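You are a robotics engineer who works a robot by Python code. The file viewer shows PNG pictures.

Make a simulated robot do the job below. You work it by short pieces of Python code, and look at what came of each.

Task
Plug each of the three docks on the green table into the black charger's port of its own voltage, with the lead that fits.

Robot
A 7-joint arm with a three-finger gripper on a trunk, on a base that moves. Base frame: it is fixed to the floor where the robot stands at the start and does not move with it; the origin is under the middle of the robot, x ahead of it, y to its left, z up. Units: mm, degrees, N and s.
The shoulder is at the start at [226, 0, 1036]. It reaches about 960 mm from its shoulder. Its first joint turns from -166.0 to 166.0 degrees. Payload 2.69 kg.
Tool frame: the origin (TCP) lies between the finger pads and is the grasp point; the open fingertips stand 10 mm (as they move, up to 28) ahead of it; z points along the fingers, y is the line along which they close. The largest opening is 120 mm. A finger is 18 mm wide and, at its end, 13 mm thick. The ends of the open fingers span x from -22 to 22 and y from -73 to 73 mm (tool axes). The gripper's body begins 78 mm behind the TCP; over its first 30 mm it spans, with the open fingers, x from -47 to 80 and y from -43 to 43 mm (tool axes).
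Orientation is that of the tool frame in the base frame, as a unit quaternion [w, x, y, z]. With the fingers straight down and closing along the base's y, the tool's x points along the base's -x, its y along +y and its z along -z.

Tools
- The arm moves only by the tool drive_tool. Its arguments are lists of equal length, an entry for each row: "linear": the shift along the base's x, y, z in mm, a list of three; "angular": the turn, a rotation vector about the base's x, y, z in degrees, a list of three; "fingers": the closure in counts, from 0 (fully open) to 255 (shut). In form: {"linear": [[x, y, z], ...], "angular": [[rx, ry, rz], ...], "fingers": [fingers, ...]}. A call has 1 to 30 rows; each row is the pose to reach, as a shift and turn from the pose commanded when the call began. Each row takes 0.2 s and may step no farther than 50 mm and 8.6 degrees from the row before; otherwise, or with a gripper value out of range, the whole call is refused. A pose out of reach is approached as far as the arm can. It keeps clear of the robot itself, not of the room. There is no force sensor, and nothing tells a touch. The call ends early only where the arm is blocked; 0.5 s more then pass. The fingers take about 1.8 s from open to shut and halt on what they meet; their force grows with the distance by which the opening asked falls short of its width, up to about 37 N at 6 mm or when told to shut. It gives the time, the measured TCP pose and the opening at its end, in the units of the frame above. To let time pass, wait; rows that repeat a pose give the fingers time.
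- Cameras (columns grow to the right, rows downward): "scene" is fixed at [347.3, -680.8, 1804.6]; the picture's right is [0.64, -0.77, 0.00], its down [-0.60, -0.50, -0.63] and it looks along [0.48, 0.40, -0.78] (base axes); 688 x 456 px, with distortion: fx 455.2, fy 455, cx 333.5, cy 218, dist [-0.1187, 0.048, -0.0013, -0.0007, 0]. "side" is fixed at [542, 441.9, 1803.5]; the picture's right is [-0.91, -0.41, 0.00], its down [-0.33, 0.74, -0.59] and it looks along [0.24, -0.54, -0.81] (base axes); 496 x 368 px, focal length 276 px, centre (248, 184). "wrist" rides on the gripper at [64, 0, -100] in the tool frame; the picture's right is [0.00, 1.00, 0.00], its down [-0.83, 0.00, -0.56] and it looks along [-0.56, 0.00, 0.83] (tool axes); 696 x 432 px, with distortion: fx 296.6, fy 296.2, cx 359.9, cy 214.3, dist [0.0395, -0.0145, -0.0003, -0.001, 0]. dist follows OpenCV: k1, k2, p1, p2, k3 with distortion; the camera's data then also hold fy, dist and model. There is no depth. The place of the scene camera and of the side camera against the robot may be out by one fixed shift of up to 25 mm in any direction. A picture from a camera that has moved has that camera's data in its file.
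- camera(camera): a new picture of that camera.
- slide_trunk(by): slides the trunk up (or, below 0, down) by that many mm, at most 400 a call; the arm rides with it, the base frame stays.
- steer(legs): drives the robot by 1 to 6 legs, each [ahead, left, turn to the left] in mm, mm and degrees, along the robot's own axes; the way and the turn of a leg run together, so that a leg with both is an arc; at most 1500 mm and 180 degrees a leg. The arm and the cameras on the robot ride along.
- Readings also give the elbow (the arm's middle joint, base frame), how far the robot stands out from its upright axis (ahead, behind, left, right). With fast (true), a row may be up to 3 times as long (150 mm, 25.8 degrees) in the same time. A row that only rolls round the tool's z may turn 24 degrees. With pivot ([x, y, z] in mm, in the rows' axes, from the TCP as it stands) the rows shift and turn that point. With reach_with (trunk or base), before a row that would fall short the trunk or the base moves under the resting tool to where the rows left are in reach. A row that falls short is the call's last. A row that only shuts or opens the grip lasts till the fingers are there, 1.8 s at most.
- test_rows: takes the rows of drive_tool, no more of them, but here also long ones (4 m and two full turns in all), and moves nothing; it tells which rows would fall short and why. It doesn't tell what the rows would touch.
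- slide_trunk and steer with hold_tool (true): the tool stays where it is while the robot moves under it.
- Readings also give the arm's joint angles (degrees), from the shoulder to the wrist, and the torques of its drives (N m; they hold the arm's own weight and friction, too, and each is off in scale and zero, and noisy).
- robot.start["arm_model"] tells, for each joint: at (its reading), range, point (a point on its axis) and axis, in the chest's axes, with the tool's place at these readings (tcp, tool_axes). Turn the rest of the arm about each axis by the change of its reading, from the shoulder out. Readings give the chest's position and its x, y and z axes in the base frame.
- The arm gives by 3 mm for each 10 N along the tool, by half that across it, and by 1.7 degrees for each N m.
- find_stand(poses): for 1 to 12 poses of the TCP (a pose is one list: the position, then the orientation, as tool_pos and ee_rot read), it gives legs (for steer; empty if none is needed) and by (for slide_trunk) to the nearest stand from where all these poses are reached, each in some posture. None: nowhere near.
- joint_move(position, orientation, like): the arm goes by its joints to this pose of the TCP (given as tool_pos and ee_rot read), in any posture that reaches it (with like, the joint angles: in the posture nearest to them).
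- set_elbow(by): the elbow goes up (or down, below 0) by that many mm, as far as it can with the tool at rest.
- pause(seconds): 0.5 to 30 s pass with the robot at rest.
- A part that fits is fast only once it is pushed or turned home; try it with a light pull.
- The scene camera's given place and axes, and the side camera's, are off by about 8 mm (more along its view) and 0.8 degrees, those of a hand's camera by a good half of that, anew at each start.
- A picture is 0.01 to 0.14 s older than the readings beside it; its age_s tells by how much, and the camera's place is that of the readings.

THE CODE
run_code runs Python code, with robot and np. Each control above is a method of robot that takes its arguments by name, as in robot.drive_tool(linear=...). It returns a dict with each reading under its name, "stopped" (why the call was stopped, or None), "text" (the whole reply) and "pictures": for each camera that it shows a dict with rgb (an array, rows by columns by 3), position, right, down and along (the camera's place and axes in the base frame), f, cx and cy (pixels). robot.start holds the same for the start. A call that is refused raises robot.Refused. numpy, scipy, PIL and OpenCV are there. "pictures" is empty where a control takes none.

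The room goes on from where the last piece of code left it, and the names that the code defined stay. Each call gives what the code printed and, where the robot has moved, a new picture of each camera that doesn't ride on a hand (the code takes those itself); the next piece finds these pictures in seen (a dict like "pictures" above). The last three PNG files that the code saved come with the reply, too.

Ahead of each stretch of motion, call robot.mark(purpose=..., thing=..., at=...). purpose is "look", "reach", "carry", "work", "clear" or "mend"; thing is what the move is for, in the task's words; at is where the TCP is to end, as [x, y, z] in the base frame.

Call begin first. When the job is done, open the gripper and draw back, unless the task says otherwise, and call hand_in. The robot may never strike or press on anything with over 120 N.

Request:
begin()

```text
The code runs in /workdir/runs/start0.
time_s: 0.0
tool_pos: [484.0, 180.4, 1078.4]
ee_rot: [0.0, 0.001, 1.0, -0.001]
opening: 120.1
joint angles: [-96.9, 103.6, 49.8, 120.1, 55.1, 115.2, 143.8]
joint torques: [-0.73, 19.31, -8.57, -3.58, -0.01, 0.01, -0.03]
elbow: [209.8, 345.3, 1140.9]
trunk travel left (down, up): [-613.0, 0.0]
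robot x, y, heading: [0.5, 0.0, 0.1]
stands out: [536.0, 306.0, 420.0, 306.0]
chest position: [126.7, -0.5, 1035.7]
chest axes: [[1.0, 0.0, 0.0], [0.0, 1.0, 0.0], [0.0, 0.0, 1.0]]
at 0 s; pictures: scene, side
```

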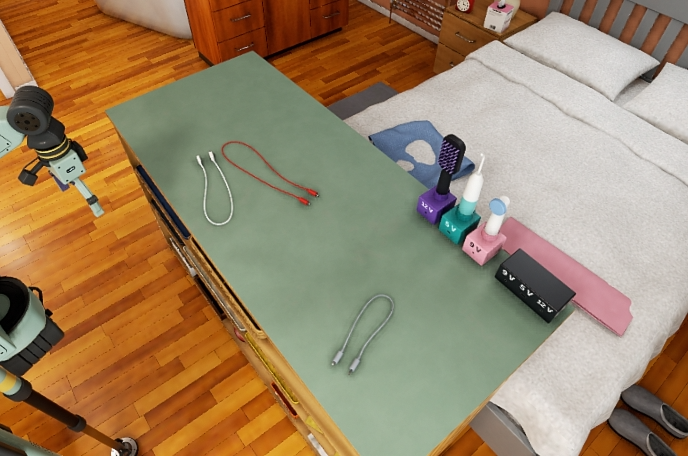

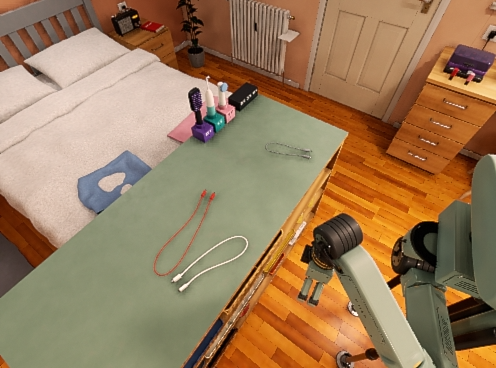

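```python
import cv2, json
from PIL import Image
s=robot.start
for k,v in s.items():
    if k!='pictures': print(k, v)
for k,p in s['pictures'].items():
    print(k,{a:(b if a!='rgb' else b.shape) for a,b in p.items()})
def crop(p,x0,y0,x1,y1,sc,name):
    im=p['rgb'] if isinstance(p,dict) else p
    c=im[y0:y1,x0:x1]
    c=cv2.resize(c,None,fx=sc,fy=sc,interpolation=cv2.INTER_CUBIC)
    Image.fromarray(c).save(name)
crop(s['pictures']['scene'],400,120,600,340,5,'a.png')
crop(s['pictures']['scene'],180,125,340,240,6,'b.png')
w=robot.camera(camera='wrist')
print(w['text'])
p=w['pictures']['wrist']
print({a:(b if a!='rgb' else b.shape) for a,b in p.items()})
Image.fromarray(p['rgb']).save('c.png')
```

```text
stopped None
text time_s: 0.0
tool_pos: [484.0, 180.4, 1078.4]
ee_rot: [0.0, 0.001, 1.0, -0.001]
opening: 120.1
joint angles: [-96.9, 103.6, 49.8, 120.1, 55.1, 115.2, 143.8]
joint torques: [-0.73, 19.31, -8.57, -3.58, -0.01, 0.01, -0.03]
elbow: [209.8, 345.3, 1140.9]
trunk travel left (down, up): [-613.0, 0.0]
robot x, y, heading: [0.5, 0.0, 0.1]
stands out: [536.0, 306.0, 420.0, 306.0]
chest position: [126.7, -0.5, 1035.7]
chest axes: [[1.0, 0.0, 0.0], [0.0, 1.0, 0.0], [0.0, 0.0, 1.0]]
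time_s 0.0
tool_pos [484.0, 180.4, 1078.4]
ee_rot [0.0, 0.001, 1.0, -0.001]
opening 120.1
joint angles [-96.9, 103.6, 49.8, 120.1, 55.1, 115.2, 143.8]
joint torques [-0.73, 19.31, -8.57, -3.58, -0.01, 0.01, -0.03]
elbow [209.8, 345.3, 1140.9]
trunk travel left (down, up) [-613.0, 0.0]
robot x, y, heading [0.5, 0.0, 0.1]
stands out [536.0, 306.0, 420.0, 306.0]
chest position [126.7, -0.5, 1035.7]
chest axes [[1.0, 0.0, 0.0], [0.0, 1.0, 0.0], [0.0, 0.0, 1.0]]
arm_model {'at': [-96.87, 103.58, 49.79, 120.09, 55.11, 115.16, 143.76], 'range': [[-164.0, 164.0], [-66.0, 124.0], [-147.0, 147.0], [2.0, 147.0], [-164.0, 164.0], [-115.0, 115.0], [-172.0, 172.0]], 'point': [[100.0, 0.0, 100.0], [100.0, 0.0, 0.0], [87.4, 104.2, 25.3], [85.5, 345.3, 106.6], [179.8, 312.1, 173.9], [358.5, 181.2, 278.0], [358.5, 181.2, 208.0]], 'axis': [[0.0, 0.0, -1.0], [0.9928, 0.1196, 0.0], [-0.1163, 0.9651, 0.2347], [0.6195, 0.2552, -0.7424], [0.73, -0.5349, 0.4253], [0.5911, 0.8066, -0.0001], [0.0001, -0.0001, -1.0]], 'slides': [False, False, False, False, False, False, False], 'tcp': [358.5, 181.2, 42.6], 'tool_axes': [[-1.0, 0.0, -0.0001], [0.0, 1.0, -0.0001], [0.0001, -0.0001, -1.0]]}
scene {'position': array([ 347.3, -680.8, 1804.6]), 'right': array([ 0.6411, -0.7675,  0.    ]), 'down': array([-0.5961, -0.4979, -0.6299]), 'along': array([ 0.4834,  0.4038, -0.7767]), 'f': 455.2, 'cx': 333.5, 'cy': 218.0, 'fy': 455.0, 'dist': array([-0.1187,  0.048 , -0.0013, -0.0007,  0.    ]), 'model': 'radial', 'age_s': 0.109, 'rgb': (456, 688, 3)}
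wrist {'position': array([ 419.3,  181.2, 1177.8]), 'right': array([-3.7e-03,  1.0e+00, -9.0e-04]), 'down': array([0.831 , 0.0036, 0.5562]), 'along': array([ 0.5562,  0.0014, -0.831 ]), 'f': 296.6, 'cx': 359.9, 'cy': 214.3, 'fy': 296.2, 'dist': array([ 0.0395, -0.0145, -0.0003, -0.001 ,  0.    ]), 'model': 'radial', 'age_s': 0.096, 'rgb': (432, 696, 3)}
side {'position': array([ 542. ,  441.9, 1803.5]), 'right': array([-0.9101, -0.4143,  0.    ]), 'down': array([-0.3348,  0.7354, -0.5892]), 'along': array([ 0.2441, -0.5362, -0.808 ]), 'f': 276.5, 'cx': 248.0, 'cy': 184.0, 'age_s': 0.09, 'rgb': (368, 496, 3)}
taken
{'position': array([ 419.3,  181.2, 1177.8]), 'right': array([-3.7e-03,  1.0e+00, -9.0e-04]), 'down': array([0.831 , 0.0036, 0.5562]), 'along': array([ 0.5562,  0.0014, -0.831 ]), 'f': 296.6, 'cx': 359.9, 'cy': 214.3, 'fy': 296.2, 'dist': array([ 0.0395, -0.0145, -0.0003, -0.001 ,  0.    ]), 'model': 'radial', 'age_s': 0.096, 'rgb': (432, 696, 3)}
at 0 s; pictures: a.png, b.png, c.png
```

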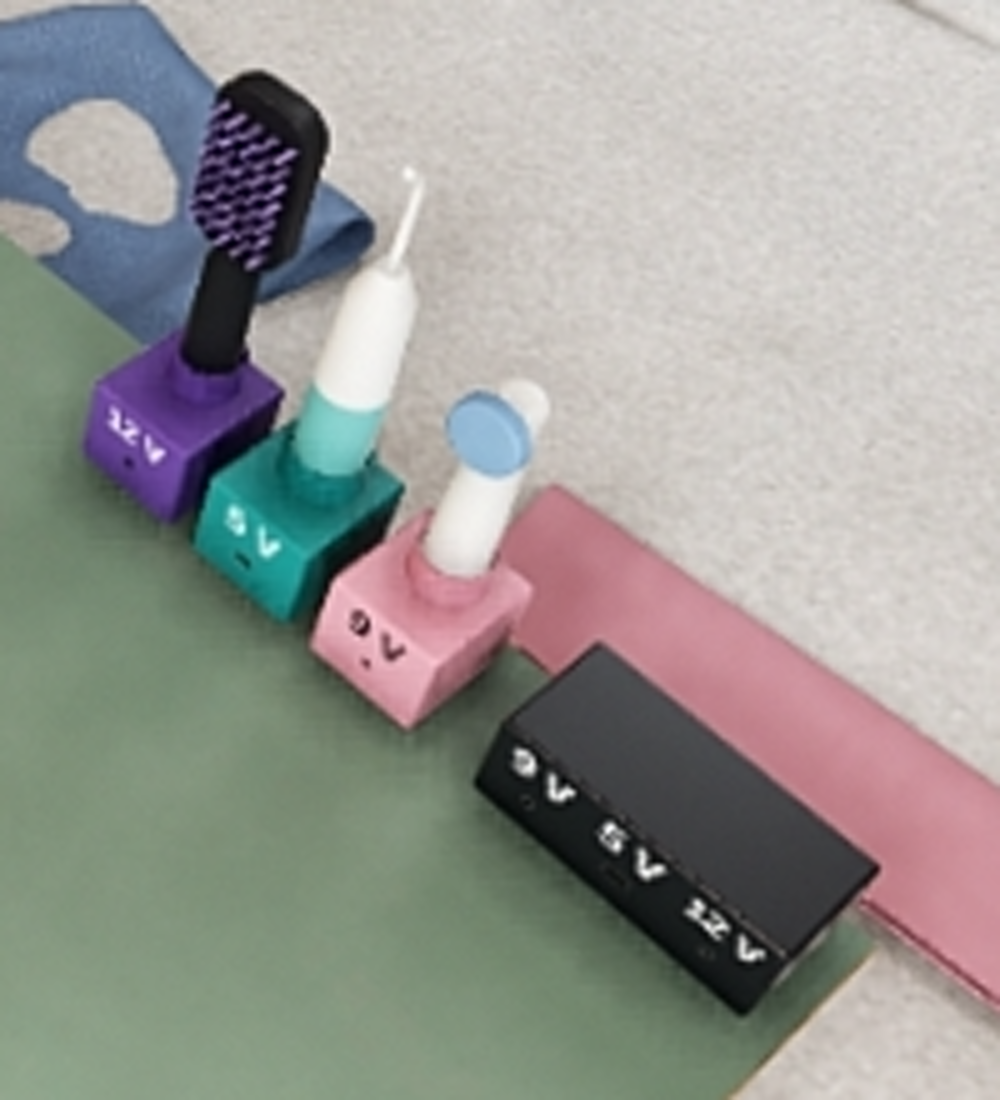

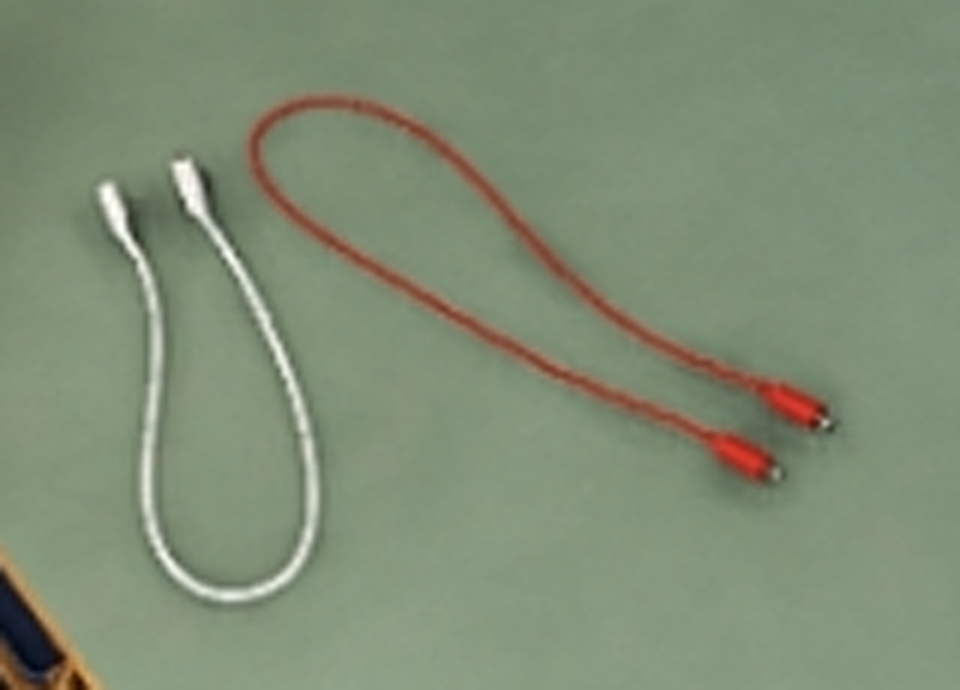

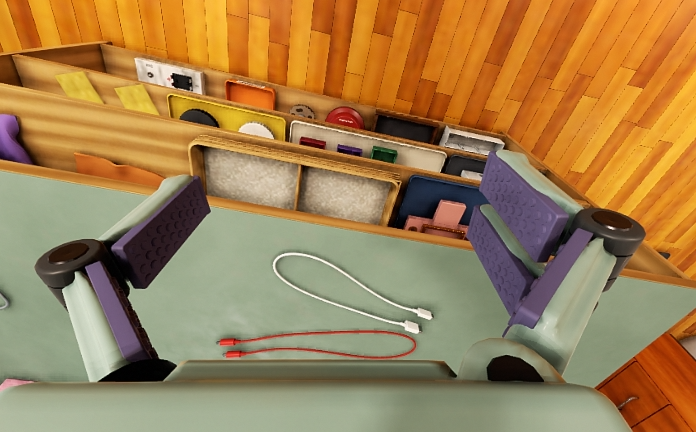

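```python
W0=p
SC=s['pictures']['scene']; SD=s['pictures']['side']
def Kof(p): return np.array([[p['f'],0,p['cx']],[0,p.get('fy',p['f']),p['cy']],[0,0,1.]])
def Dof(p): return np.array(p.get('dist',np.zeros(5)),float)
def Rof(p):
    R=np.array([p['right'],p['down'],p['along']],float)
    u,_,vt=np.linalg.svd(R); return u@vt
def ray(p,uv):
    n=cv2.undistortPointsIter(np.array([[uv]],float),Kof(p),Dof(p),None,None,(3,50,1e-9))[0,0]
    d=Rof(p).T@np.array([n[0],n[1],1]); return np.array(p['position'],float),d/np.linalg.norm(d)
def proj(p,X):
    X=np.atleast_2d(np.array(X,float))
    c=(X-p['position'])@Rof(p).T
    uv,_=cv2.projectPoints(c,np.zeros(3),np.zeros(3),Kof(p),Dof(p)); return uv[:,0]
def onz(p,uv,z):
    o,d=ray(p,uv); return o+d*(z-o[2])/d[2]
def tri(obs):
    A=np.zeros((3,3));b=np.zeros(3)
    for p,uv in obs:
        o,d=ray(p,uv);M=np.eye(3)-np.outer(d,d);A+=M;b+=M@o
    X=np.linalg.solve(A,b)
    return X,[np.round(proj(p,X)[0]-uv,1) for p,uv in obs]
np.set_printoptions(precision=1,suppress=True)
crop(SD,140,180,260,300,8,'a.png')
crop(SC,315,280,415,385,9,'b.png')
crop(W0,205,240,445,370,5,'c.png')
```

```text
at 0 s; pictures: a.png, b.png, c.png
```

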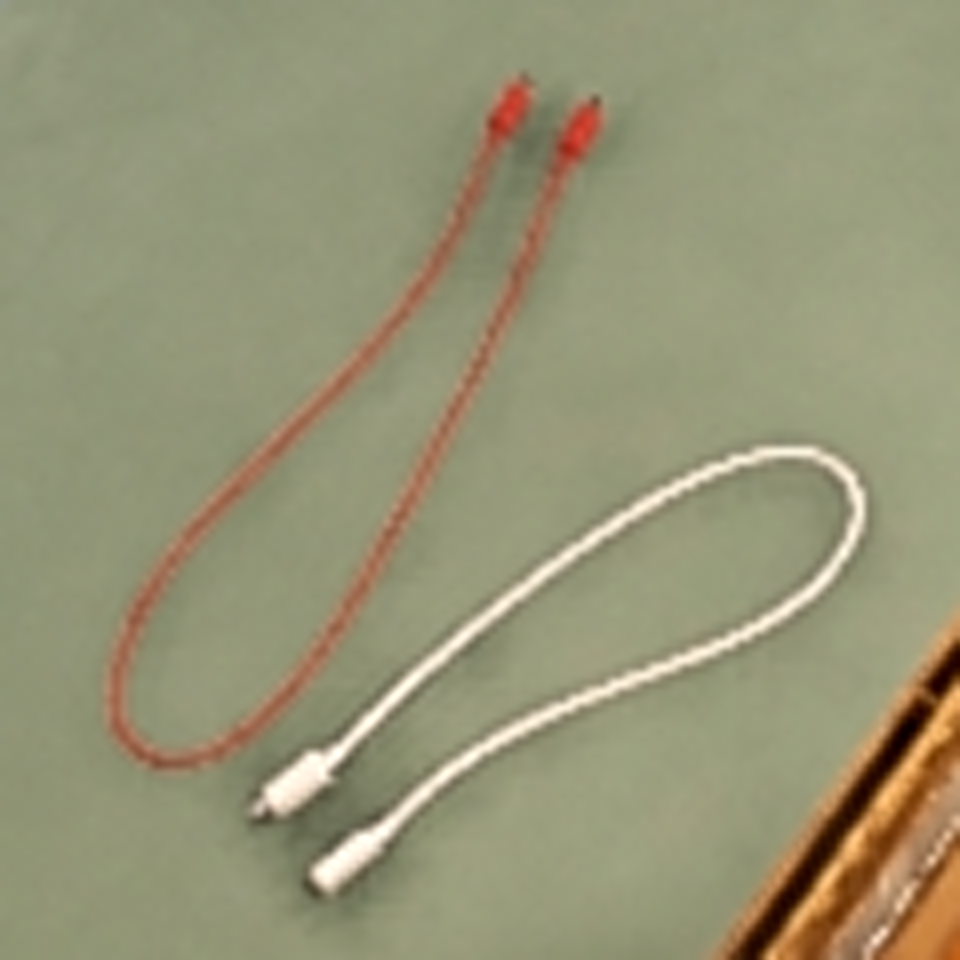

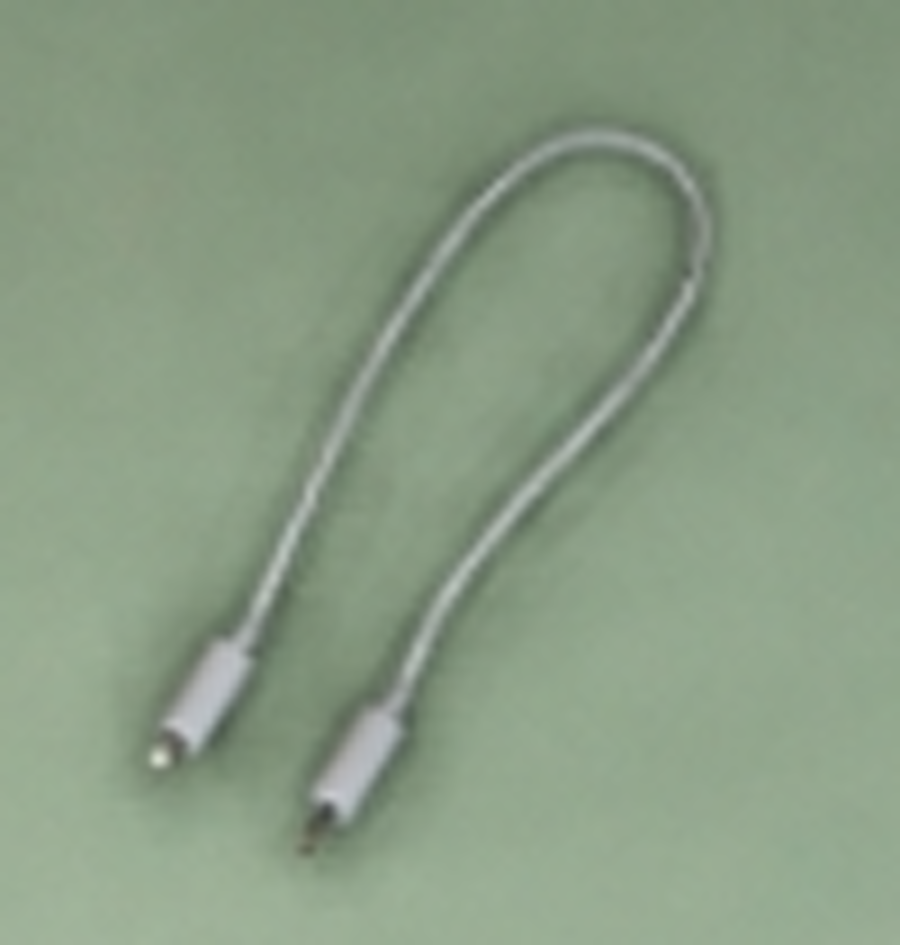

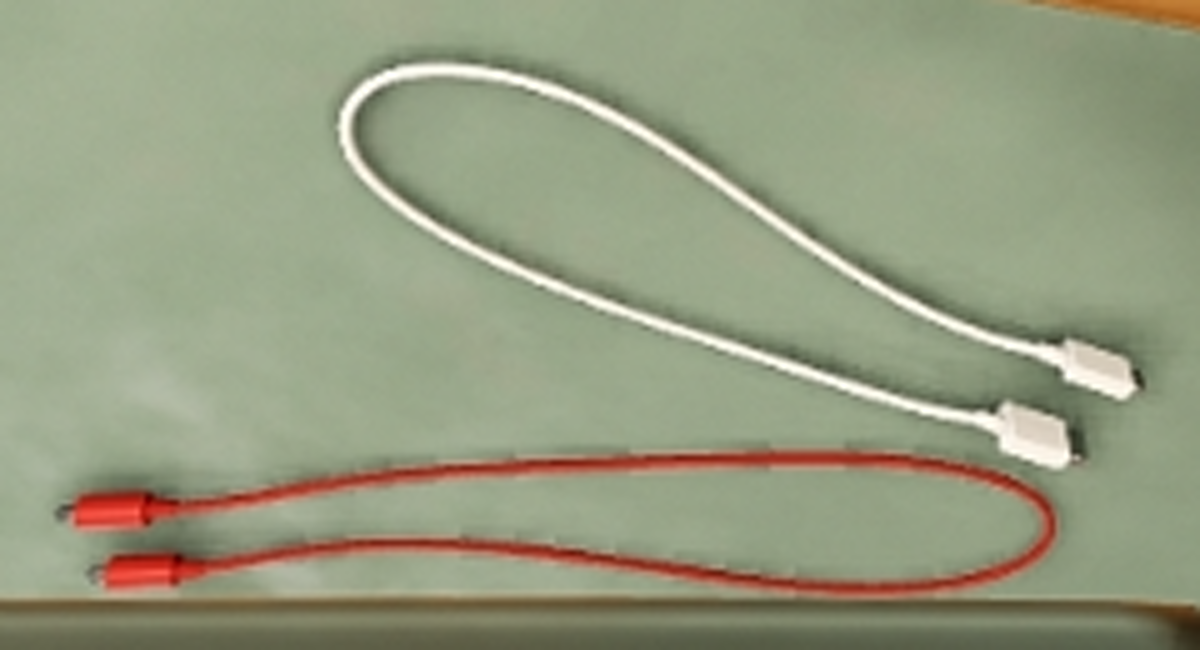

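```python
crop(SD,175,65,325,170,7,'a.png')
crop(SC,410,170,590,330,6,'b.png')
```

```text
at 0 s; pictures: a.png, b.png
```

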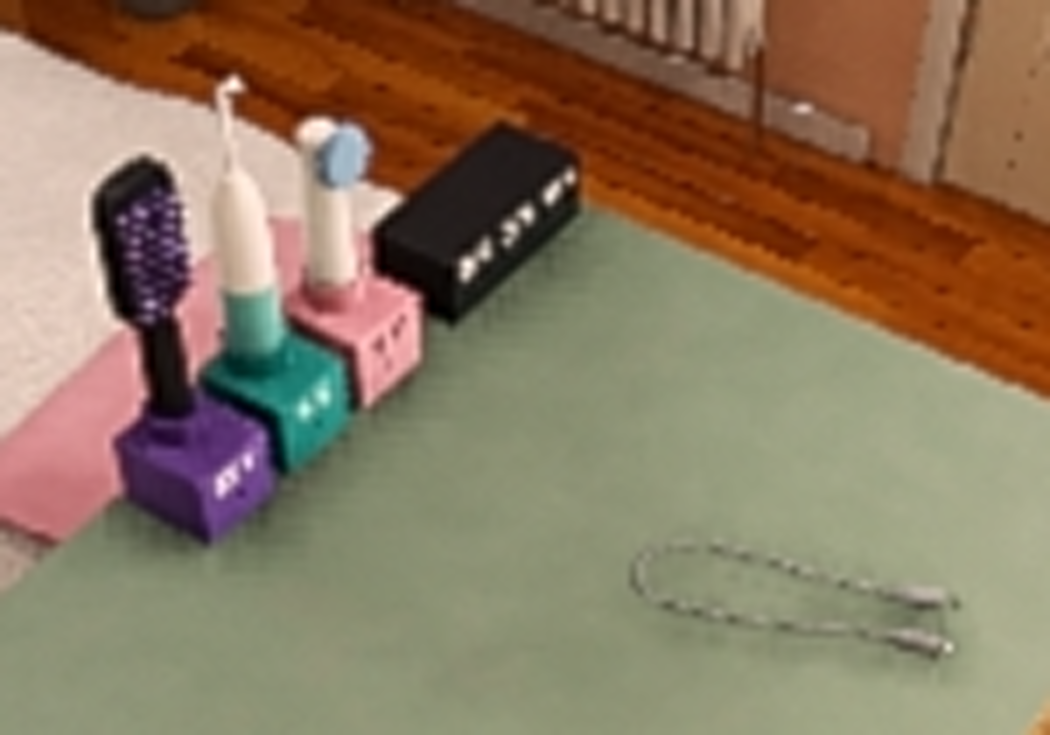

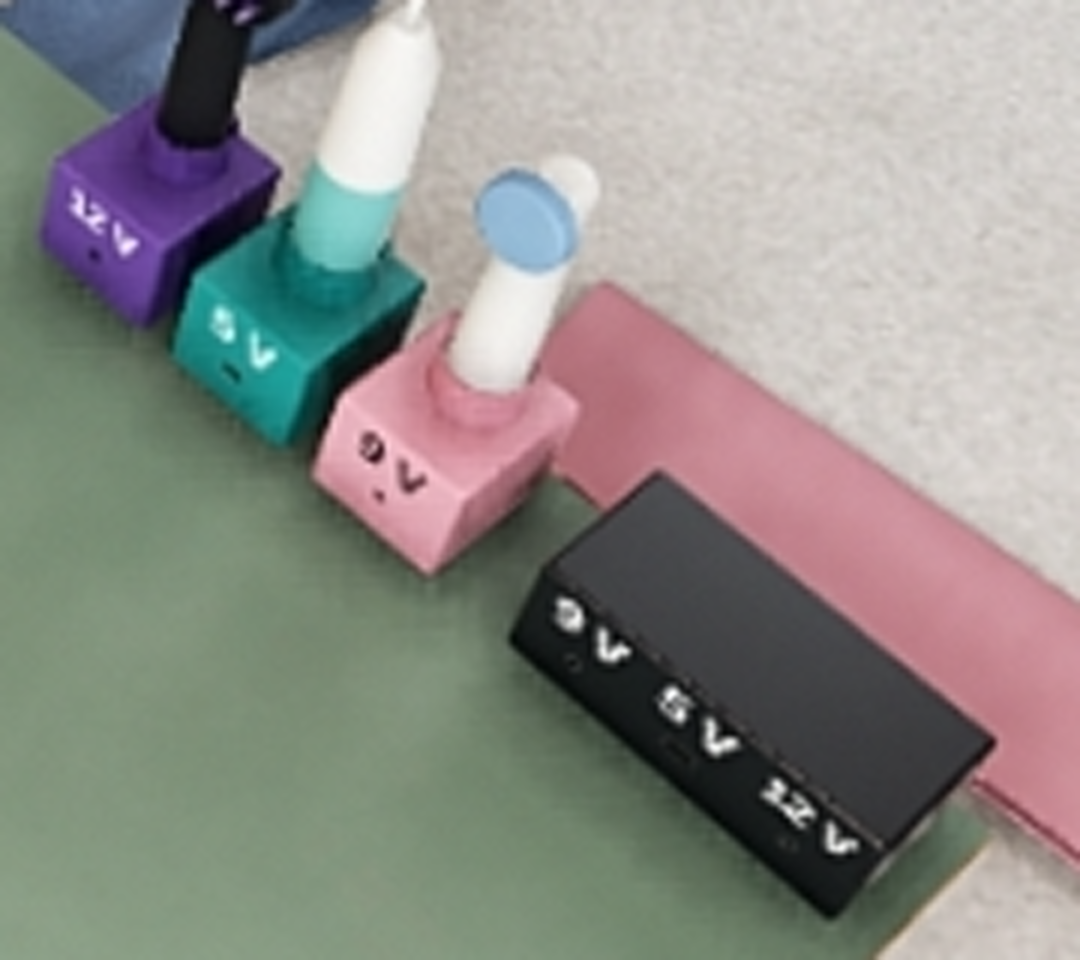

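```python
def U(x0,y0,sc): return lambda X,Y:np.array([x0+(X+.5)/sc-.5,y0+(Y+.5)/sc-.5])
a=U(180,125,6); b=U(140,180,8); c=U(205,240,5); d=U(315,280,9); e=U(175,65,7); f=U(410,170,6); g=U(400,120,5)
pts={
'red near':[(SC,a(742,457)),(SD,b(581,131)),(W0,c(112,510))],
'red far':[(SC,a(795,405)),(SD,b(511,111)),(W0,c(141,572))],
'white near':[(SC,a(114,209)),(SD,b(344,862)),(W0,c(1098,369))],
'white far':[(SC,a(188,184)),(SD,b(296,782)),(W0,c(1034,435))],
'grey A':[(SC,d(207,697)),(SD,e(917,641))],
'grey B':[(SC,d(358,762)),(SD,e(920,597))],
'greyA tip':[(SC,d(160,757)),(SD,e(948,648))],
'greyB tip':[(SC,d(305,848)),(SD,e(958,603))],
'chg TL front':[(SC,f(547,568)),(SD,e(450,268))],
'chg BL front':[(SC,f(510,638)),(SD,e(452,325))],
'chg TR front':[(SC,f(882,845)),(SD,e(580,155))],
'chg BR front':[(SC,f(832,918)),(SD,e(580,208))],
'chg TL back':[(SC,f(660,470)),(SD,e(373,230))],
'chg TR back':[(SC,f(997,742)),(SD,e(502,120))],
'12 port':[(SC,f(95,255)),(SD,e(240,496))],
'5 port':[(SC,f(232,373)),(SD,e(319,424))],
'9 port':[(SC,f(379,496)),(SD,e(393,363))],
'12 BL':[(SC,f(40,238)),(SD,e(210,543))],
'9 BL':[(SC,f(312,472)),(SD,e(363,408))],
'9 BR':[(SC,f(430,577)),(SD,e(421,365))],
'5 top':[(SC,g(411,170)),(SD,e(232,80))],
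'brush top':[(SC,g(280,85)),(SD,e(125,168))],
'table corner':[(SC,(573.5,308)),(SD,e(520,170))],
}
P={}
for k,o in pts.items():
    X,r=tri(o);P[k]=X;print(k,X,r, tri(o[:2])[0] if len(o)>2 else '')
for uv in [(106,111),(253,51),(573.5,308),(356,455),(427,455)]:
    print(uv,onz(SC,uv,P['9 BL'][2]))
```

```text
red near [942.2 -74.2 839.1] [array([0.4, 0. ]), array([-0.2,  1.2]), array([-2.3,  1.4])] [940.3 -76.3 844.3]
red far [982.4 -71.3 839.1] [array([0.2, 0.1]), array([-0.2,  0.9]), array([-1.7,  1.1])] [980.8 -72.9 843.3]
white near [857.3 291.6 838.8] [array([-0.9,  0.3]), array([-0.8,  0.6]), array([-2.5,  0.5])] [857.1 288.5 840.4]
white far [892.7 272.4 841.3] [array([-0.7,  0.5]), array([-0.7,  0.8]), array([-2.3,  1. ])] [892.3 269.2 844.3]
grey A [ 650.6 -442.8  851. ] [array([ 1.3, -1.2]), array([0.7, 0.5])] 
grey B [ 660.8 -481.2  851.2] [array([ 1.2, -1.2]), array([0.6, 0.5])] 
greyA tip [ 630.6 -444.2  852.6] [array([ 1.1, -1.1]), array([0.6, 0.4])] 
greyB tip [ 635.8 -485.1  852.6] [array([ 1.3, -1.3]), array([0.7, 0.5])] 
chg TL front [1069.2 -610.9  894.1] [array([ 1.4, -1.7]), array([0.7, 0.8])] 
chg BL front [1068.8 -610.8  841.7] [array([ 1.4, -1.7]), array([0.7, 0.8])] 
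chg TR front [1034.2 -771.4  899. ] [array([ 1.5, -1.8]), array([0.6, 0.8])] 
chg BR front [1032.1 -773.9  847.8] [array([ 2.1, -2.4]), array([0.9, 1. ])] 
chg TL back [1141.3 -625.8  896.1] [array([ 1.1, -1.3]), array([0.5, 0.6])] 
chg TR back [1109.  -790.2  896.7] [array([ 1.7, -2. ]), array([0.7, 0.9])] 
12 port [1115.5 -367.9  860.4] [array([ 0.9, -1.1]), array([0.6, 0.6])] 
5 port [1097.1 -451.7  862.8] [array([ 1.2, -1.5]), array([0.7, 0.8])] 
9 port [1080.7 -534.4  861. ] [array([ 1. , -1.3]), array([0.6, 0.6])] 
12 BL [1123.8 -335.9  840.6] [array([ 0.9, -1.1]), array([0.6, 0.6])] 
9 BL [1089.6 -501.9  840.4] [array([ 1.1, -1.4]), array([0.6, 0.7])] 
9 BR [1076.3 -568.5  835.2] [array([ 0.8, -1. ]), array([0.4, 0.5])] 
5 top [1137.5 -458.4 1117.3] [array([ 1.4, -2. ]), array([0.8, 1.1])] 
brush top [1167.6 -376.4 1099.9] [array([ 1. , -1.5]), array([0.7, 0.9])] 
table corner [1103.4 -806.9  845.6] [array([ 0.7, -0.8]), array([0.3, 0.3])] 
(106, 111) [806.4 742.1 840.4]
(253, 51) [1399.1  615.2  840.4]
(573.5, 308) [1104.5 -807.1  840.4]
(356, 455) [ 516.  -597.6  840.4]
(427, 455) [ 604.2 -706.1  840.4]
at 0 s; pictures: none, as the robot has not moved
```

```python
TH=np.radians(-12.3)
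EU=np.array([np.cos(TH),np.sin(TH),0]);EV=np.array([-np.sin(TH),np.cos(TH),0]);EZ=np.array([0,0,1.])
def uv(X): X=np.array(X,float); return np.array([X[:2]@EU[:2],X[:2]@EV[:2],X[2] if len(X)>2 else 0])
def xy(u,v,z=0): return u*EU+v*EV+z*EZ
def plan(p,z=838,u0=600,u1=1280,v0=-620,v1=560,sc=1.0,name=None,grid=100):
    # picture: up = +u, left = +v
    us=np.arange(u1,u0,-1/sc);vs=np.arange(v1,v0,-1/sc)
    VV,UU=np.meshgrid(vs,us)
    X=UU[...,None]*EU+VV[...,None]*EV+z*EZ
    q=proj(p,X.reshape(-1,3)).reshape(UU.shape+(2,)).astype(np.float32)
    im=cv2.remap(p['rgb'],q[...,0],q[...,1],cv2.INTER_CUBIC)
    for u in range(int(np.ceil(u0/grid))*grid,int(u1),grid):
        for v in range(int(np.ceil(v0/grid))*grid,int(v1),grid):
            cv2.drawMarker(im,(int(round((v1-v)*sc)),int(round((u1-u)*sc))),(255,255,0),cv2.MARKER_CROSS,6,1)
        cv2.putText(im,str(u),(2,int((u1-u)*sc)),0,0.45,(255,255,0),1)
    for v in range(int(np.ceil(v0/grid))*grid,int(v1),grid):
        cv2.putText(im,str(v),(int((v1-v)*sc)-12,im.shape[0]-4),0,0.45,(255,255,0),1)
    if name: Image.fromarray(im).save(name)
    return im
plan(SC,name='a.png');plan(W0,name='b.png',u0=500,u1=1100)
crop(SD,270,150,496,368,4,'c.png')
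for q in [(0,171),(160,191),(240,212),(440,245),(650,278)]:
    print(q,uv(onz(W0,q,835)))
for q in [(0,54),(105,41),(200,64),(400,108),(507,133)]:
    print(q,uv(onz(W0,q,0)),uv(onz(W0,q,100)))
```

```text
(0, 171) [ 628.9 -131.7  835. ]
(160, 191) [616.   53.9 835. ]
(240, 212) [627.2 154.1 835. ]
(440, 245) [623.  444.3 835. ]
(650, 278) [614.  790.4 835. ]
(0, 54) [ 761.4 -914.7    0. ] [ 728.2 -814.4  100. ]
(105, 41) [ 640.6 -553.9    0. ] [ 617.7 -484.2  100. ]
(200, 64) [ 640.8 -251.     0. ] [ 617.9 -207.   100. ]
(400, 108) [627.8 480.   -0. ] [606.  461.9 100. ]
(507, 133) [630.5 926.1   0. ] [608.4 870.1 100. ]
at 0 s; pictures: a.png, b.png, c.png
```

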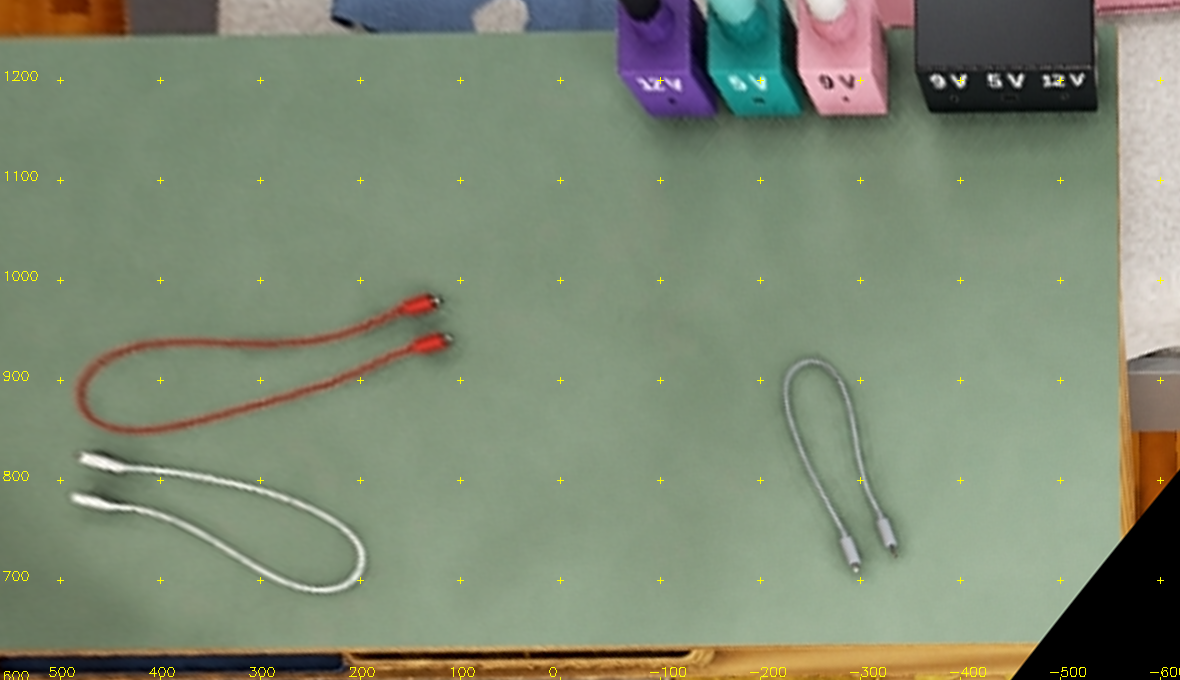

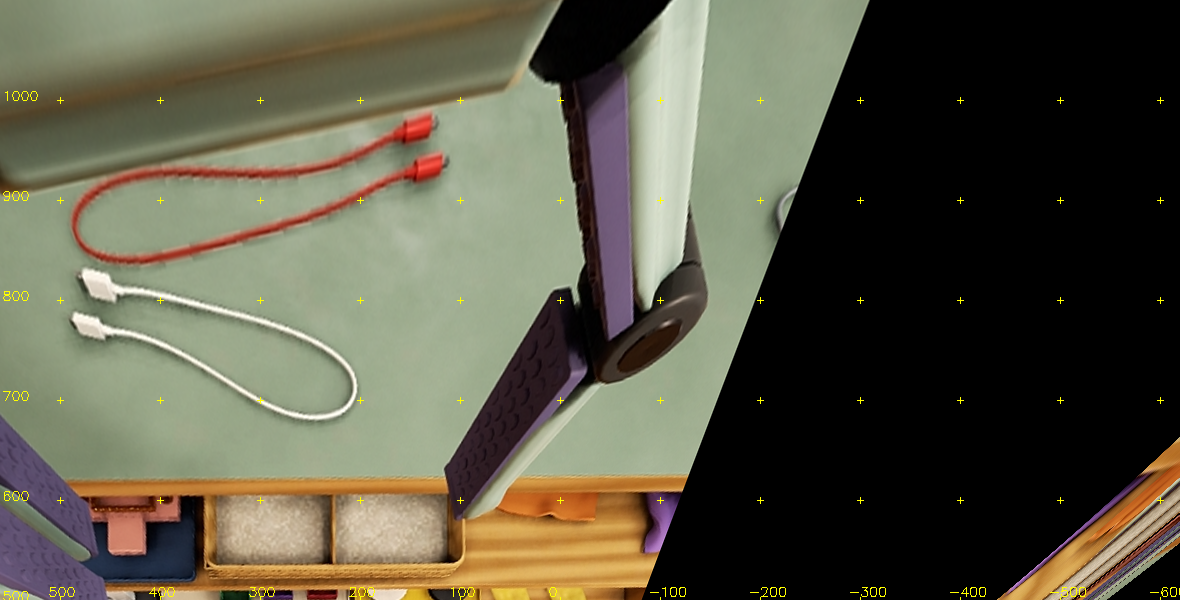

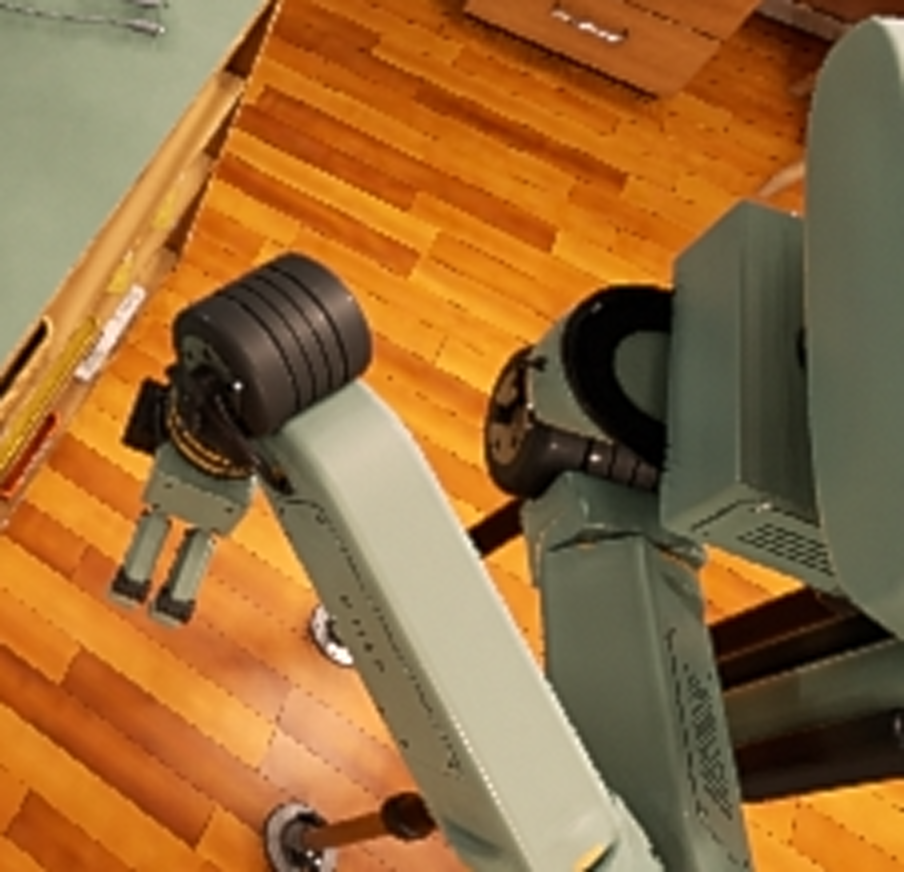

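```python
from scipy.spatial.transform import Rotation as Ro, Slerp
from scipy.optimize import least_squares
AM=s['arm_model']
def fk(q,full=False):
    R=np.eye(3);t=np.zeros(3);pts=[]
    for i in range(7):
        ax=np.array(AM['axis'][i]);ax=ax/np.linalg.norm(ax);pt=np.array(AM['point'][i])
        pts.append(R@pt+t)
        Ri=Ro.from_rotvec(ax*np.radians(q[i]-AM['at'][i])).as_matrix()
        t=R@(pt-Ri@pt)+t;R=R@Ri
    T=R@np.array(AM['tcp'])+t;A=R@np.array(AM['tool_axes']).T
    return (T,A,pts) if full else (T,A)
def Rtool(head,tilt=0,roll=0):
    # head: heading (base frame, deg) of the plug = tool -x ; tilt>0: fingers lean forward
    R0=np.array([[-1,0,0],[0,1,0],[0,0,-1.]])
    return Ro.from_euler('z',head,degrees=True).as_matrix()@Ro.from_euler('y',-tilt,degrees=True).as_matrix()@Ro.from_euler('x',roll,degrees=True).as_matrix()@R0
def quat(R):
    q=Ro.from_matrix(R).as_quat();return [float(q[3]),float(q[0]),float(q[1]),float(q[2])]
def Rq(q): return Ro.from_quat([q[1],q[2],q[3],q[0]]).as_matrix()
rng=np.array(AM['range'])
def ik(pos,R,stand,q0,ez=None,chz=1035.7):
    Rc=Ro.from_euler('z',stand[2],degrees=True).as_matrix();c=np.array([stand[0],stand[1],chz])+Rc@[126.2,0,0]
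    pl=Rc.T@(pos-c);Rl=Rc.T@R
    def r(q):
        T,A,pts=fk(q,True)
        return np.r_[T-pl,200*Ro.from_matrix(A@Rl.T).as_rotvec(),0.01*(q-q0),(0.05*(pts[3][2]-ez) if ez is not None else 0)]
    o=least_squares(r,np.clip(q0,rng[:,0]+.1,rng[:,1]-.1),bounds=(rng[:,0],rng[:,1]))
    return o.x,np.linalg.norm(o.fun[:6])
qf=np.array([-50,100,70,90,-110,-100,0.])
for sv,L in [(-150,[('greyB hi',(750,-326,960),200),('greyB',(750,-326,865),200),('greyA',(733,-290,865),200),('9dock',(1143,-292,885),0),('9chg',(1143,-395,885),0),('white',(818,452,865),78)]),
             (-290,[('5chg',(1143,-450,885),0),('5dock',(1143,-207,885),0),('red far',(976,148,865),-76),('red near',(935,135,865),-76),('12dock',(1143,-122,885),0),('12chg',(1143,-507,885),0)])]:
    st=np.r_[xy(278,sv)[:2],-12.3];print('stand',st)
    for n,pp,h in L:
        q,er=ik(xy(*pp),Rtool(h-12.3),st,qf,ez=70);print(n,q,round(er,1))
crop(W0,20,150,240,400,4,'a.png');crop(W0,450,130,670,400,4,'b.png')
```

```text
stand [ 239.7 -205.8  -12.3]
greyB hi [ -33.3   98.7   63.4  134.8 -115.4 -102.    53.8] 0.0
greyB [ -36.2  100.3   80.7  140.6 -103.6  -87.9   55.1] 0.0
greyA [ -43.5  100.1   78.8  146.4 -104.9  -87.7   56.4] 0.0
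9dock [ -17.4  101.7   95.7   59.6 -102.9  -91.1  -41.8] 0.0
9chg [  -2.   102.2  100.5   46.5 -106.   -90.9  -43.4] 0.0
white [ -86.9  102.5  104.1   50.2 -108.6  -87.5  -39.3] 0.0
stand [ 209.8 -342.6  -12.3]
5chg [ -15.   101.8   96.2   58.  -103.2  -91.1  -42.5] 0.0
5dock [ -39.3  101.6   94.6   63.4 -102.4  -91.2  -23.7] 0.0
red far [ -74.8  101.9   98.3   64.3 -104.3  -87.8   87.6] 0.0
red near [ -83.   101.6   94.9   76.6 -102.4  -88.    83.1] 0.0
12dock [ -43.4  101.8   96.4   57.2 -103.3  -91.1  -13.3] 0.0
12chg [  -6.7  102.    98.5   51.1 -104.6  -91.   -43.6] 0.0
at 0 s; pictures: a.png, b.png
```

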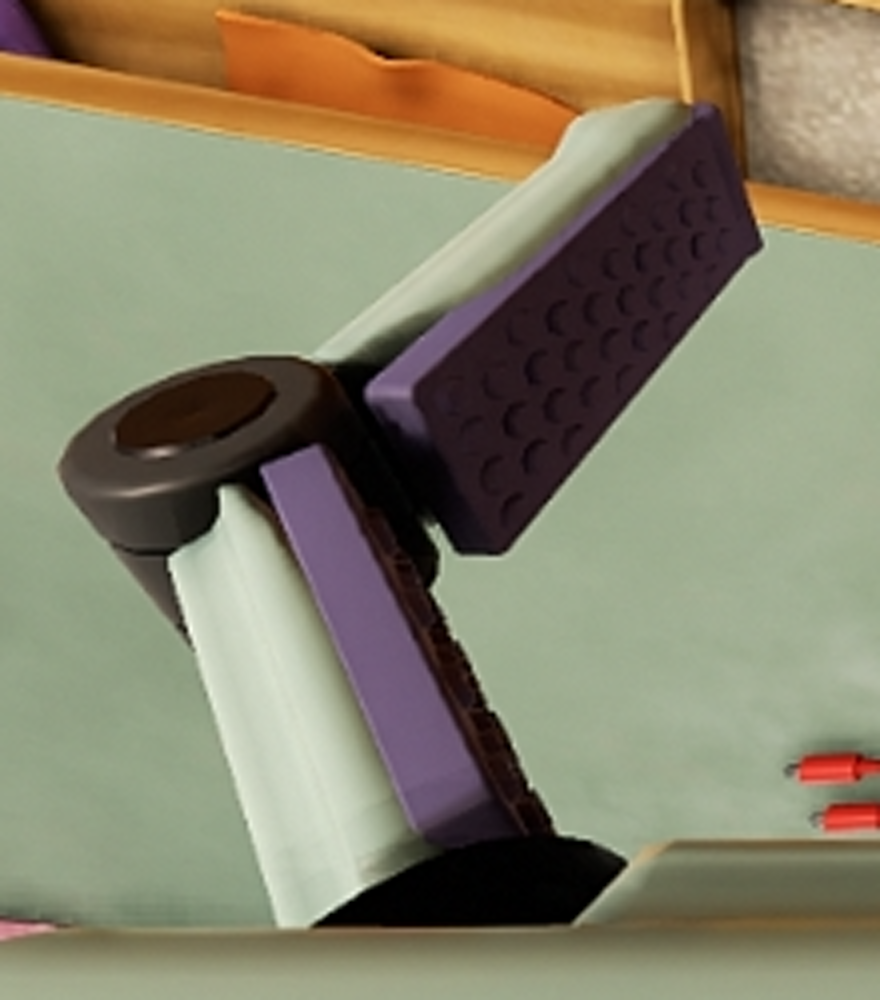

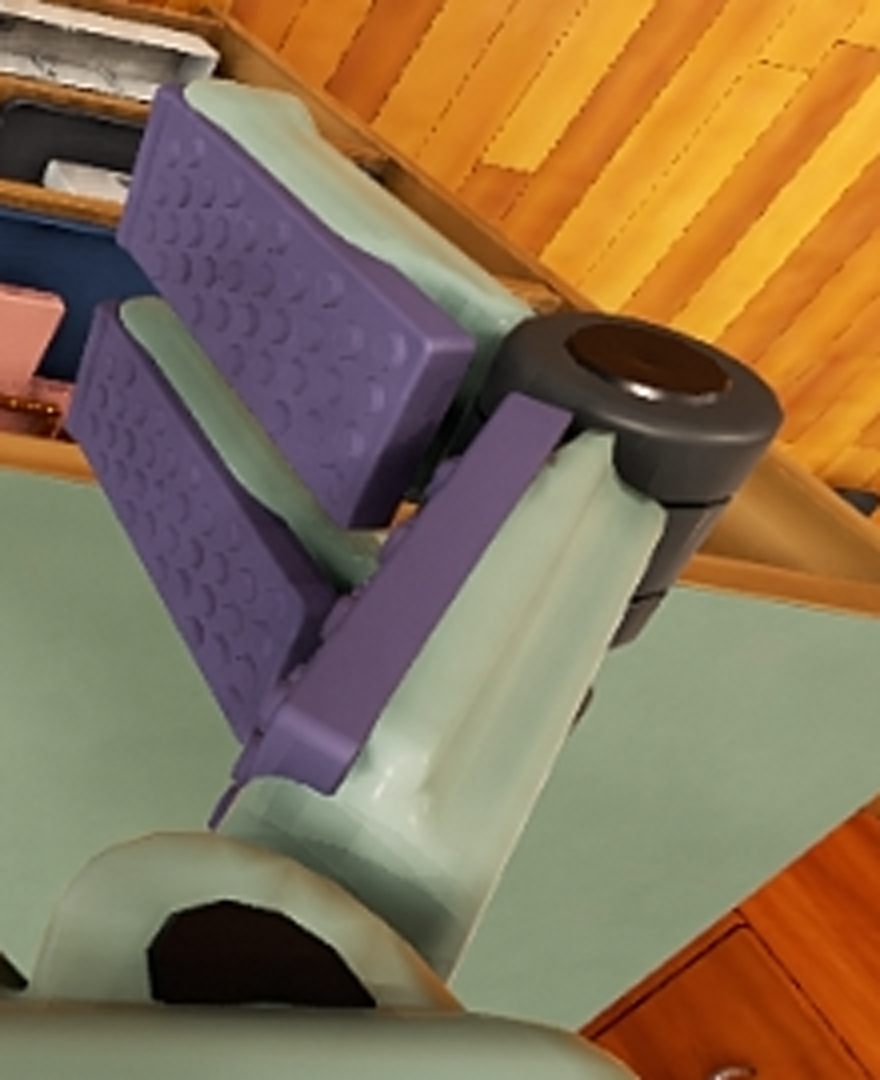

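```python
R0=Rq(s['ee_rot']);T0=np.array(s['tool_pos'])
print('cam in tool',R0.T@(W0['position']-T0)); print(np.array2string(Rof(W0)@R0,precision=4))
CT=dict(W0);CT['position']=R0.T@(W0['position']-T0)
for k in('right','down','along'):CT[k]=R0.T@W0[k]
A=U(20,150,4);B=U(450,130,4)
FP=[((9,-60,10),A(711,105)),((-9,-60,10),A(763,245)),((22,60,10),B(160,88)),((4,60,10),B(118,240)),((-4,60,10),B(98,302)),((-22,60,10),B(66,428))]
for X,q in FP:
    o,d=ray(CT,q);print(X,q,proj(CT,X)[0],'on y-plane',o+d*(X[1]-o[1])/d[1],'on z',o+d*(X[2]-o[2])/d[2])
for y,q in [(-60,A(405,398)),(-60,A(502,552)),(60,B(432,343)),(60,B(352,526)),(60,B(303,622)),(60,B(246,744))]:
    o,d=ray(CT,q);print(o+d*(y-o[1])/d[1])
```

```text
cam in tool [ 64.7   0.5 -99.4]
[[ 0.0057  1.     -0.0011]
 [-0.831   0.0041 -0.5562]
 [-0.5562  0.0041  0.831 ]]
(9, -60, 10) [197.4 175.9] [209.7 177.8] on y-plane [ 13.8 -60.    2.2] on z [  9.8 -64.7  10. ]
(-9, -60, 10) [210.4 210.9] [221.2 214.6] on y-plane [ -2.5 -60.    3. ] on z [ -7.1 -64.1  10. ]
(22, 60, 10) [489.6 151.6] [514.  148.9] on y-plane [13.1 60.  29.5] on z [20.9 51.  10. ]
(4, 60, 10) [479.1 189.6] [501.1 190. ] on y-plane [-6.8 60.  29.8] on z [ 4.2 50.9 10. ]
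(-4, 60, 10) [474.1 205.1] [496.  206.2] on y-plane [-16.5  60.   30.9] on z [-3.5 50.5 10. ]
(-22, 60, 10) [466.1 236.6] [485.9 238.7] on y-plane [-36.9  60.   30.6] on z [-20.8  50.6  10. ]
[ 14.1 -60.  -40.2]
[ -0.7 -60.  -39.6]
[ 14.8  60.  -25. ]
[ -3.3  60.  -25.3]
[-15.4  60.  -24.7]
[-32.7  60.  -24.4]
at 0 s; pictures: none, as the robot has not moved
```

```python
LOG=[]
def show(r):
    print(r['stopped'],'| t',r['time_s'],'uvz',uv(r['tool_pos']),'pos',r['tool_pos'],'open',r['opening'],'q',r['joint angles'],'base',r['robot x, y, heading'])
    R=Rq(r['ee_rot']);print('  head(table) %.2f'%(np.degrees(np.arctan2(-R[1,0],-R[0,0]))+12.3),'z axis',np.round(R[:,2],4).tolist())
pre=xy(752,-325,990)
robot.mark(purpose='reach',thing='grey lead',at=pre.tolist())
r=robot.steer(legs=[[260,-179,-12.4]]);show(r);print(r['text'])
print(uv(r['robot x, y, heading'][:2]))
```

```text
None | t 2.4 uvz [ 761.5   31.3 1079.6] pos [750.7, -131.6, 1079.6] open 120.1 q [-96.9, 103.6, 49.8, 120.1, 55.1, 115.2, 143.8] base [239.4, -206.5, -12.3]
  head(table) 0.01 z axis [0.0, 0.0, -1.0]
time_s: 2.4
tool_pos: [750.7, -131.6, 1079.6]
ee_rot: [0.0, 0.107, 0.994, 0.0]
opening: 120.1
joint angles: [-96.9, 103.6, 49.8, 120.1, 55.1, 115.2, 143.8]
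joint torques: [-0.97, 18.5, -8.57, -3.68, 0.09, -0.02, -0.06]
elbow: [517.6, 86.0, 1143.6]
trunk travel left (down, up): [-613.0, 0.0]
robot x, y, heading: [239.4, -206.5, -12.3]
stands out: [536.0, 306.0, 419.0, 306.0]
chest position: [361.5, -232.4, 1036.0]
chest axes: [[0.9772, -0.2122, -0.0002], [0.2122, 0.9772, 0.0002], [0.0001, -0.0002, 1.0]]
[ 277.9 -150.8    0. ]
at 2 s; pictures: scene, side
```

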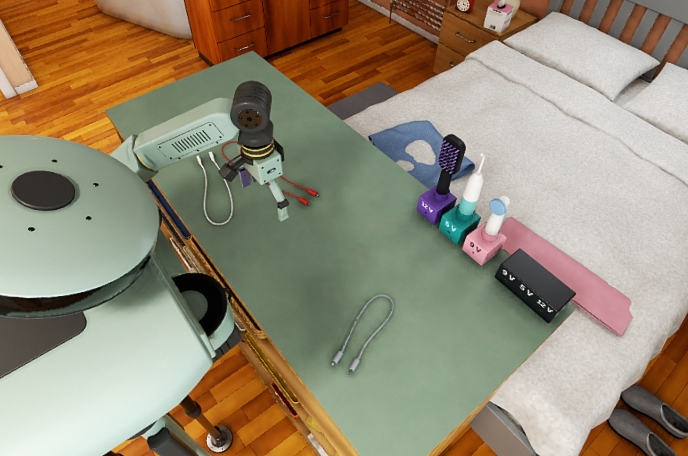

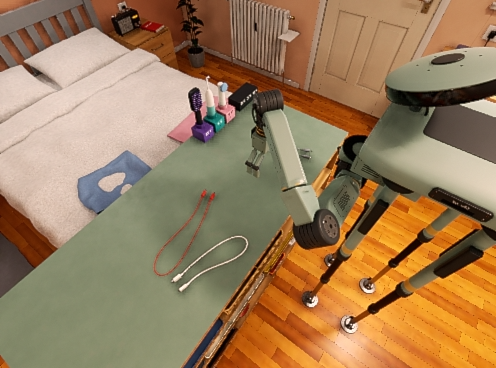

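```python
PICS={'w0':dict(W0,tool_pos=np.array(s['tool_pos']),ee_rot=s['ee_rot'],opening=s['opening'])}
def snap(name,r=None,save=None):
    w=robot.camera(camera='wrist');p=dict(w['pictures']['wrist'])
    rr=w if 'tool_pos' in w else r
    if rr is not None:
        p['tool_pos']=np.array(rr['tool_pos']);p['ee_rot']=rr['ee_rot'];p['opening']=rr['opening']
    PICS[name]=p
    if save: Image.fromarray(p['rgb']).save(save)
    return p
p=snap('w1',r,'a.png')
R=Rq(p['ee_rot']);print(R.T@(p['position']-p['tool_pos']));print(np.array2string(Rof(p)@R,precision=4))
print(robot.camera(camera='wrist').keys())
st=np.array(r['robot x, y, heading'])
qg,er=ik(pre,Rtool(200-12.3),st,qf,ez=100);print(qg,er)
q0=np.array(r['joint angles'])
Rc=Ro.from_euler('z',st[2],degrees=True).as_matrix();c0=np.array(r['chest position'])
for t in np.linspace(0,1,11):
    T,A=fk(q0+(qg-q0)*t);print(round(t,1),uv(Rc@T+c0),np.round(Rc@A[:,2],2).tolist())
print(robot.test_rows(linear=[(pre-np.array(r['tool_pos'])).tolist()],angular=[[0,0,-160]],fingers=[0])['text'])
```

```text
[ 64.4  -1.6 -97.8]
[[ 0.0054  1.      0.0016]
 [-0.8318  0.0053 -0.555 ]
 [-0.555   0.0017  0.8318]]
dict_keys(['stopped', 'text', 'taken', 'pictures'])
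[ -34.7  103.3   60.6  132.  -120.1 -101.6   56.1] 0.0020221325208107208
0.0 [ 760.9   31.3 1078.6] [-0.0, 0.0, -1.0]
0.1 [ 788.3 -107.7 1094.7] [-0.07, -0.44, -0.89]
0.2 [ 785.6 -227.5 1156.5] [-0.22, -0.77, -0.59]
0.3 [ 785.3 -305.6 1241.6] [-0.3, -0.93, -0.2]
0.4 [ 811.8 -346.5 1314.8] [-0.22, -0.96, 0.15]
0.5 [ 864.5 -370.3 1342.7] [0.01, -0.95, 0.31]
0.6 [ 917.9 -393.6 1309.3] [0.26, -0.94, 0.21]
0.7 [ 938.2 -416.2 1223.8] [0.39, -0.91, -0.12]
0.8 [ 906.3 -421.7 1117.1] [0.34, -0.77, -0.54]
0.9 [ 832.1 -391.7 1028.9] [0.16, -0.46, -0.87]
1.0 [ 750.6 -324.3  990.3] [0.0, 0.0, -1.0]
would fall short: row 1 (row 1: joint 6, 7 at its end (1 is at the shoulder); short by 212.0 mm and 93.0 degrees; another posture of the arm reaches the last pose; with reach_with the robot looks for a place from which the rows are in reach)
at 2 s; pictures: scene, side, a.png
```

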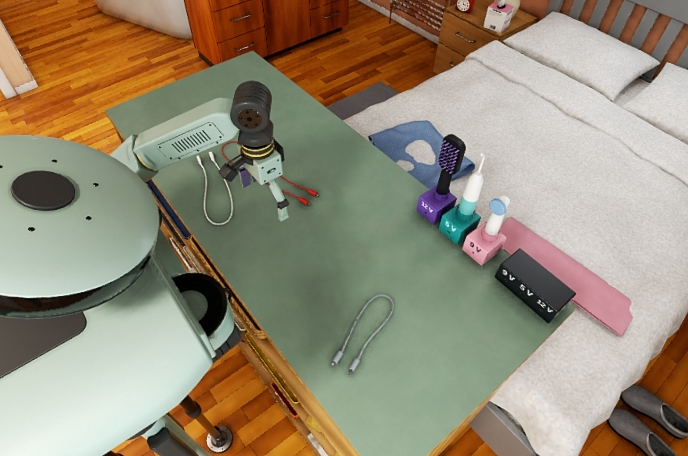

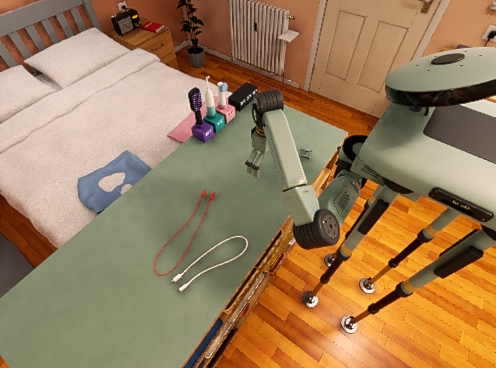

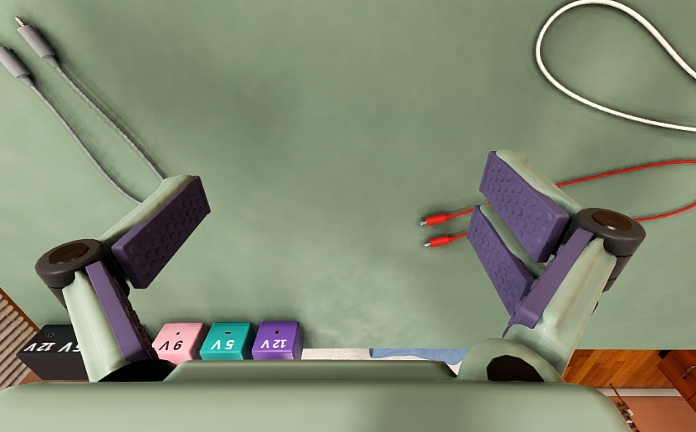

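```python
p=PICS['w1']
crop(p,10,310,320,390,4,'a.png');crop(p,405,200,475,260,12,'b.png');crop(p,0,5,90,95,9,'c.png')
print(p['position'],p['right'].tolist(),p['down'].tolist(),p['along'].tolist())
```

```text
[ 687.4 -119.4 1177.4] [0.2076, 0.9782, -0.0015] [0.8139, -0.1718, 0.555] [0.5426, -0.1165, -0.8318]
at 2 s; pictures: a.png, b.png, c.png
```

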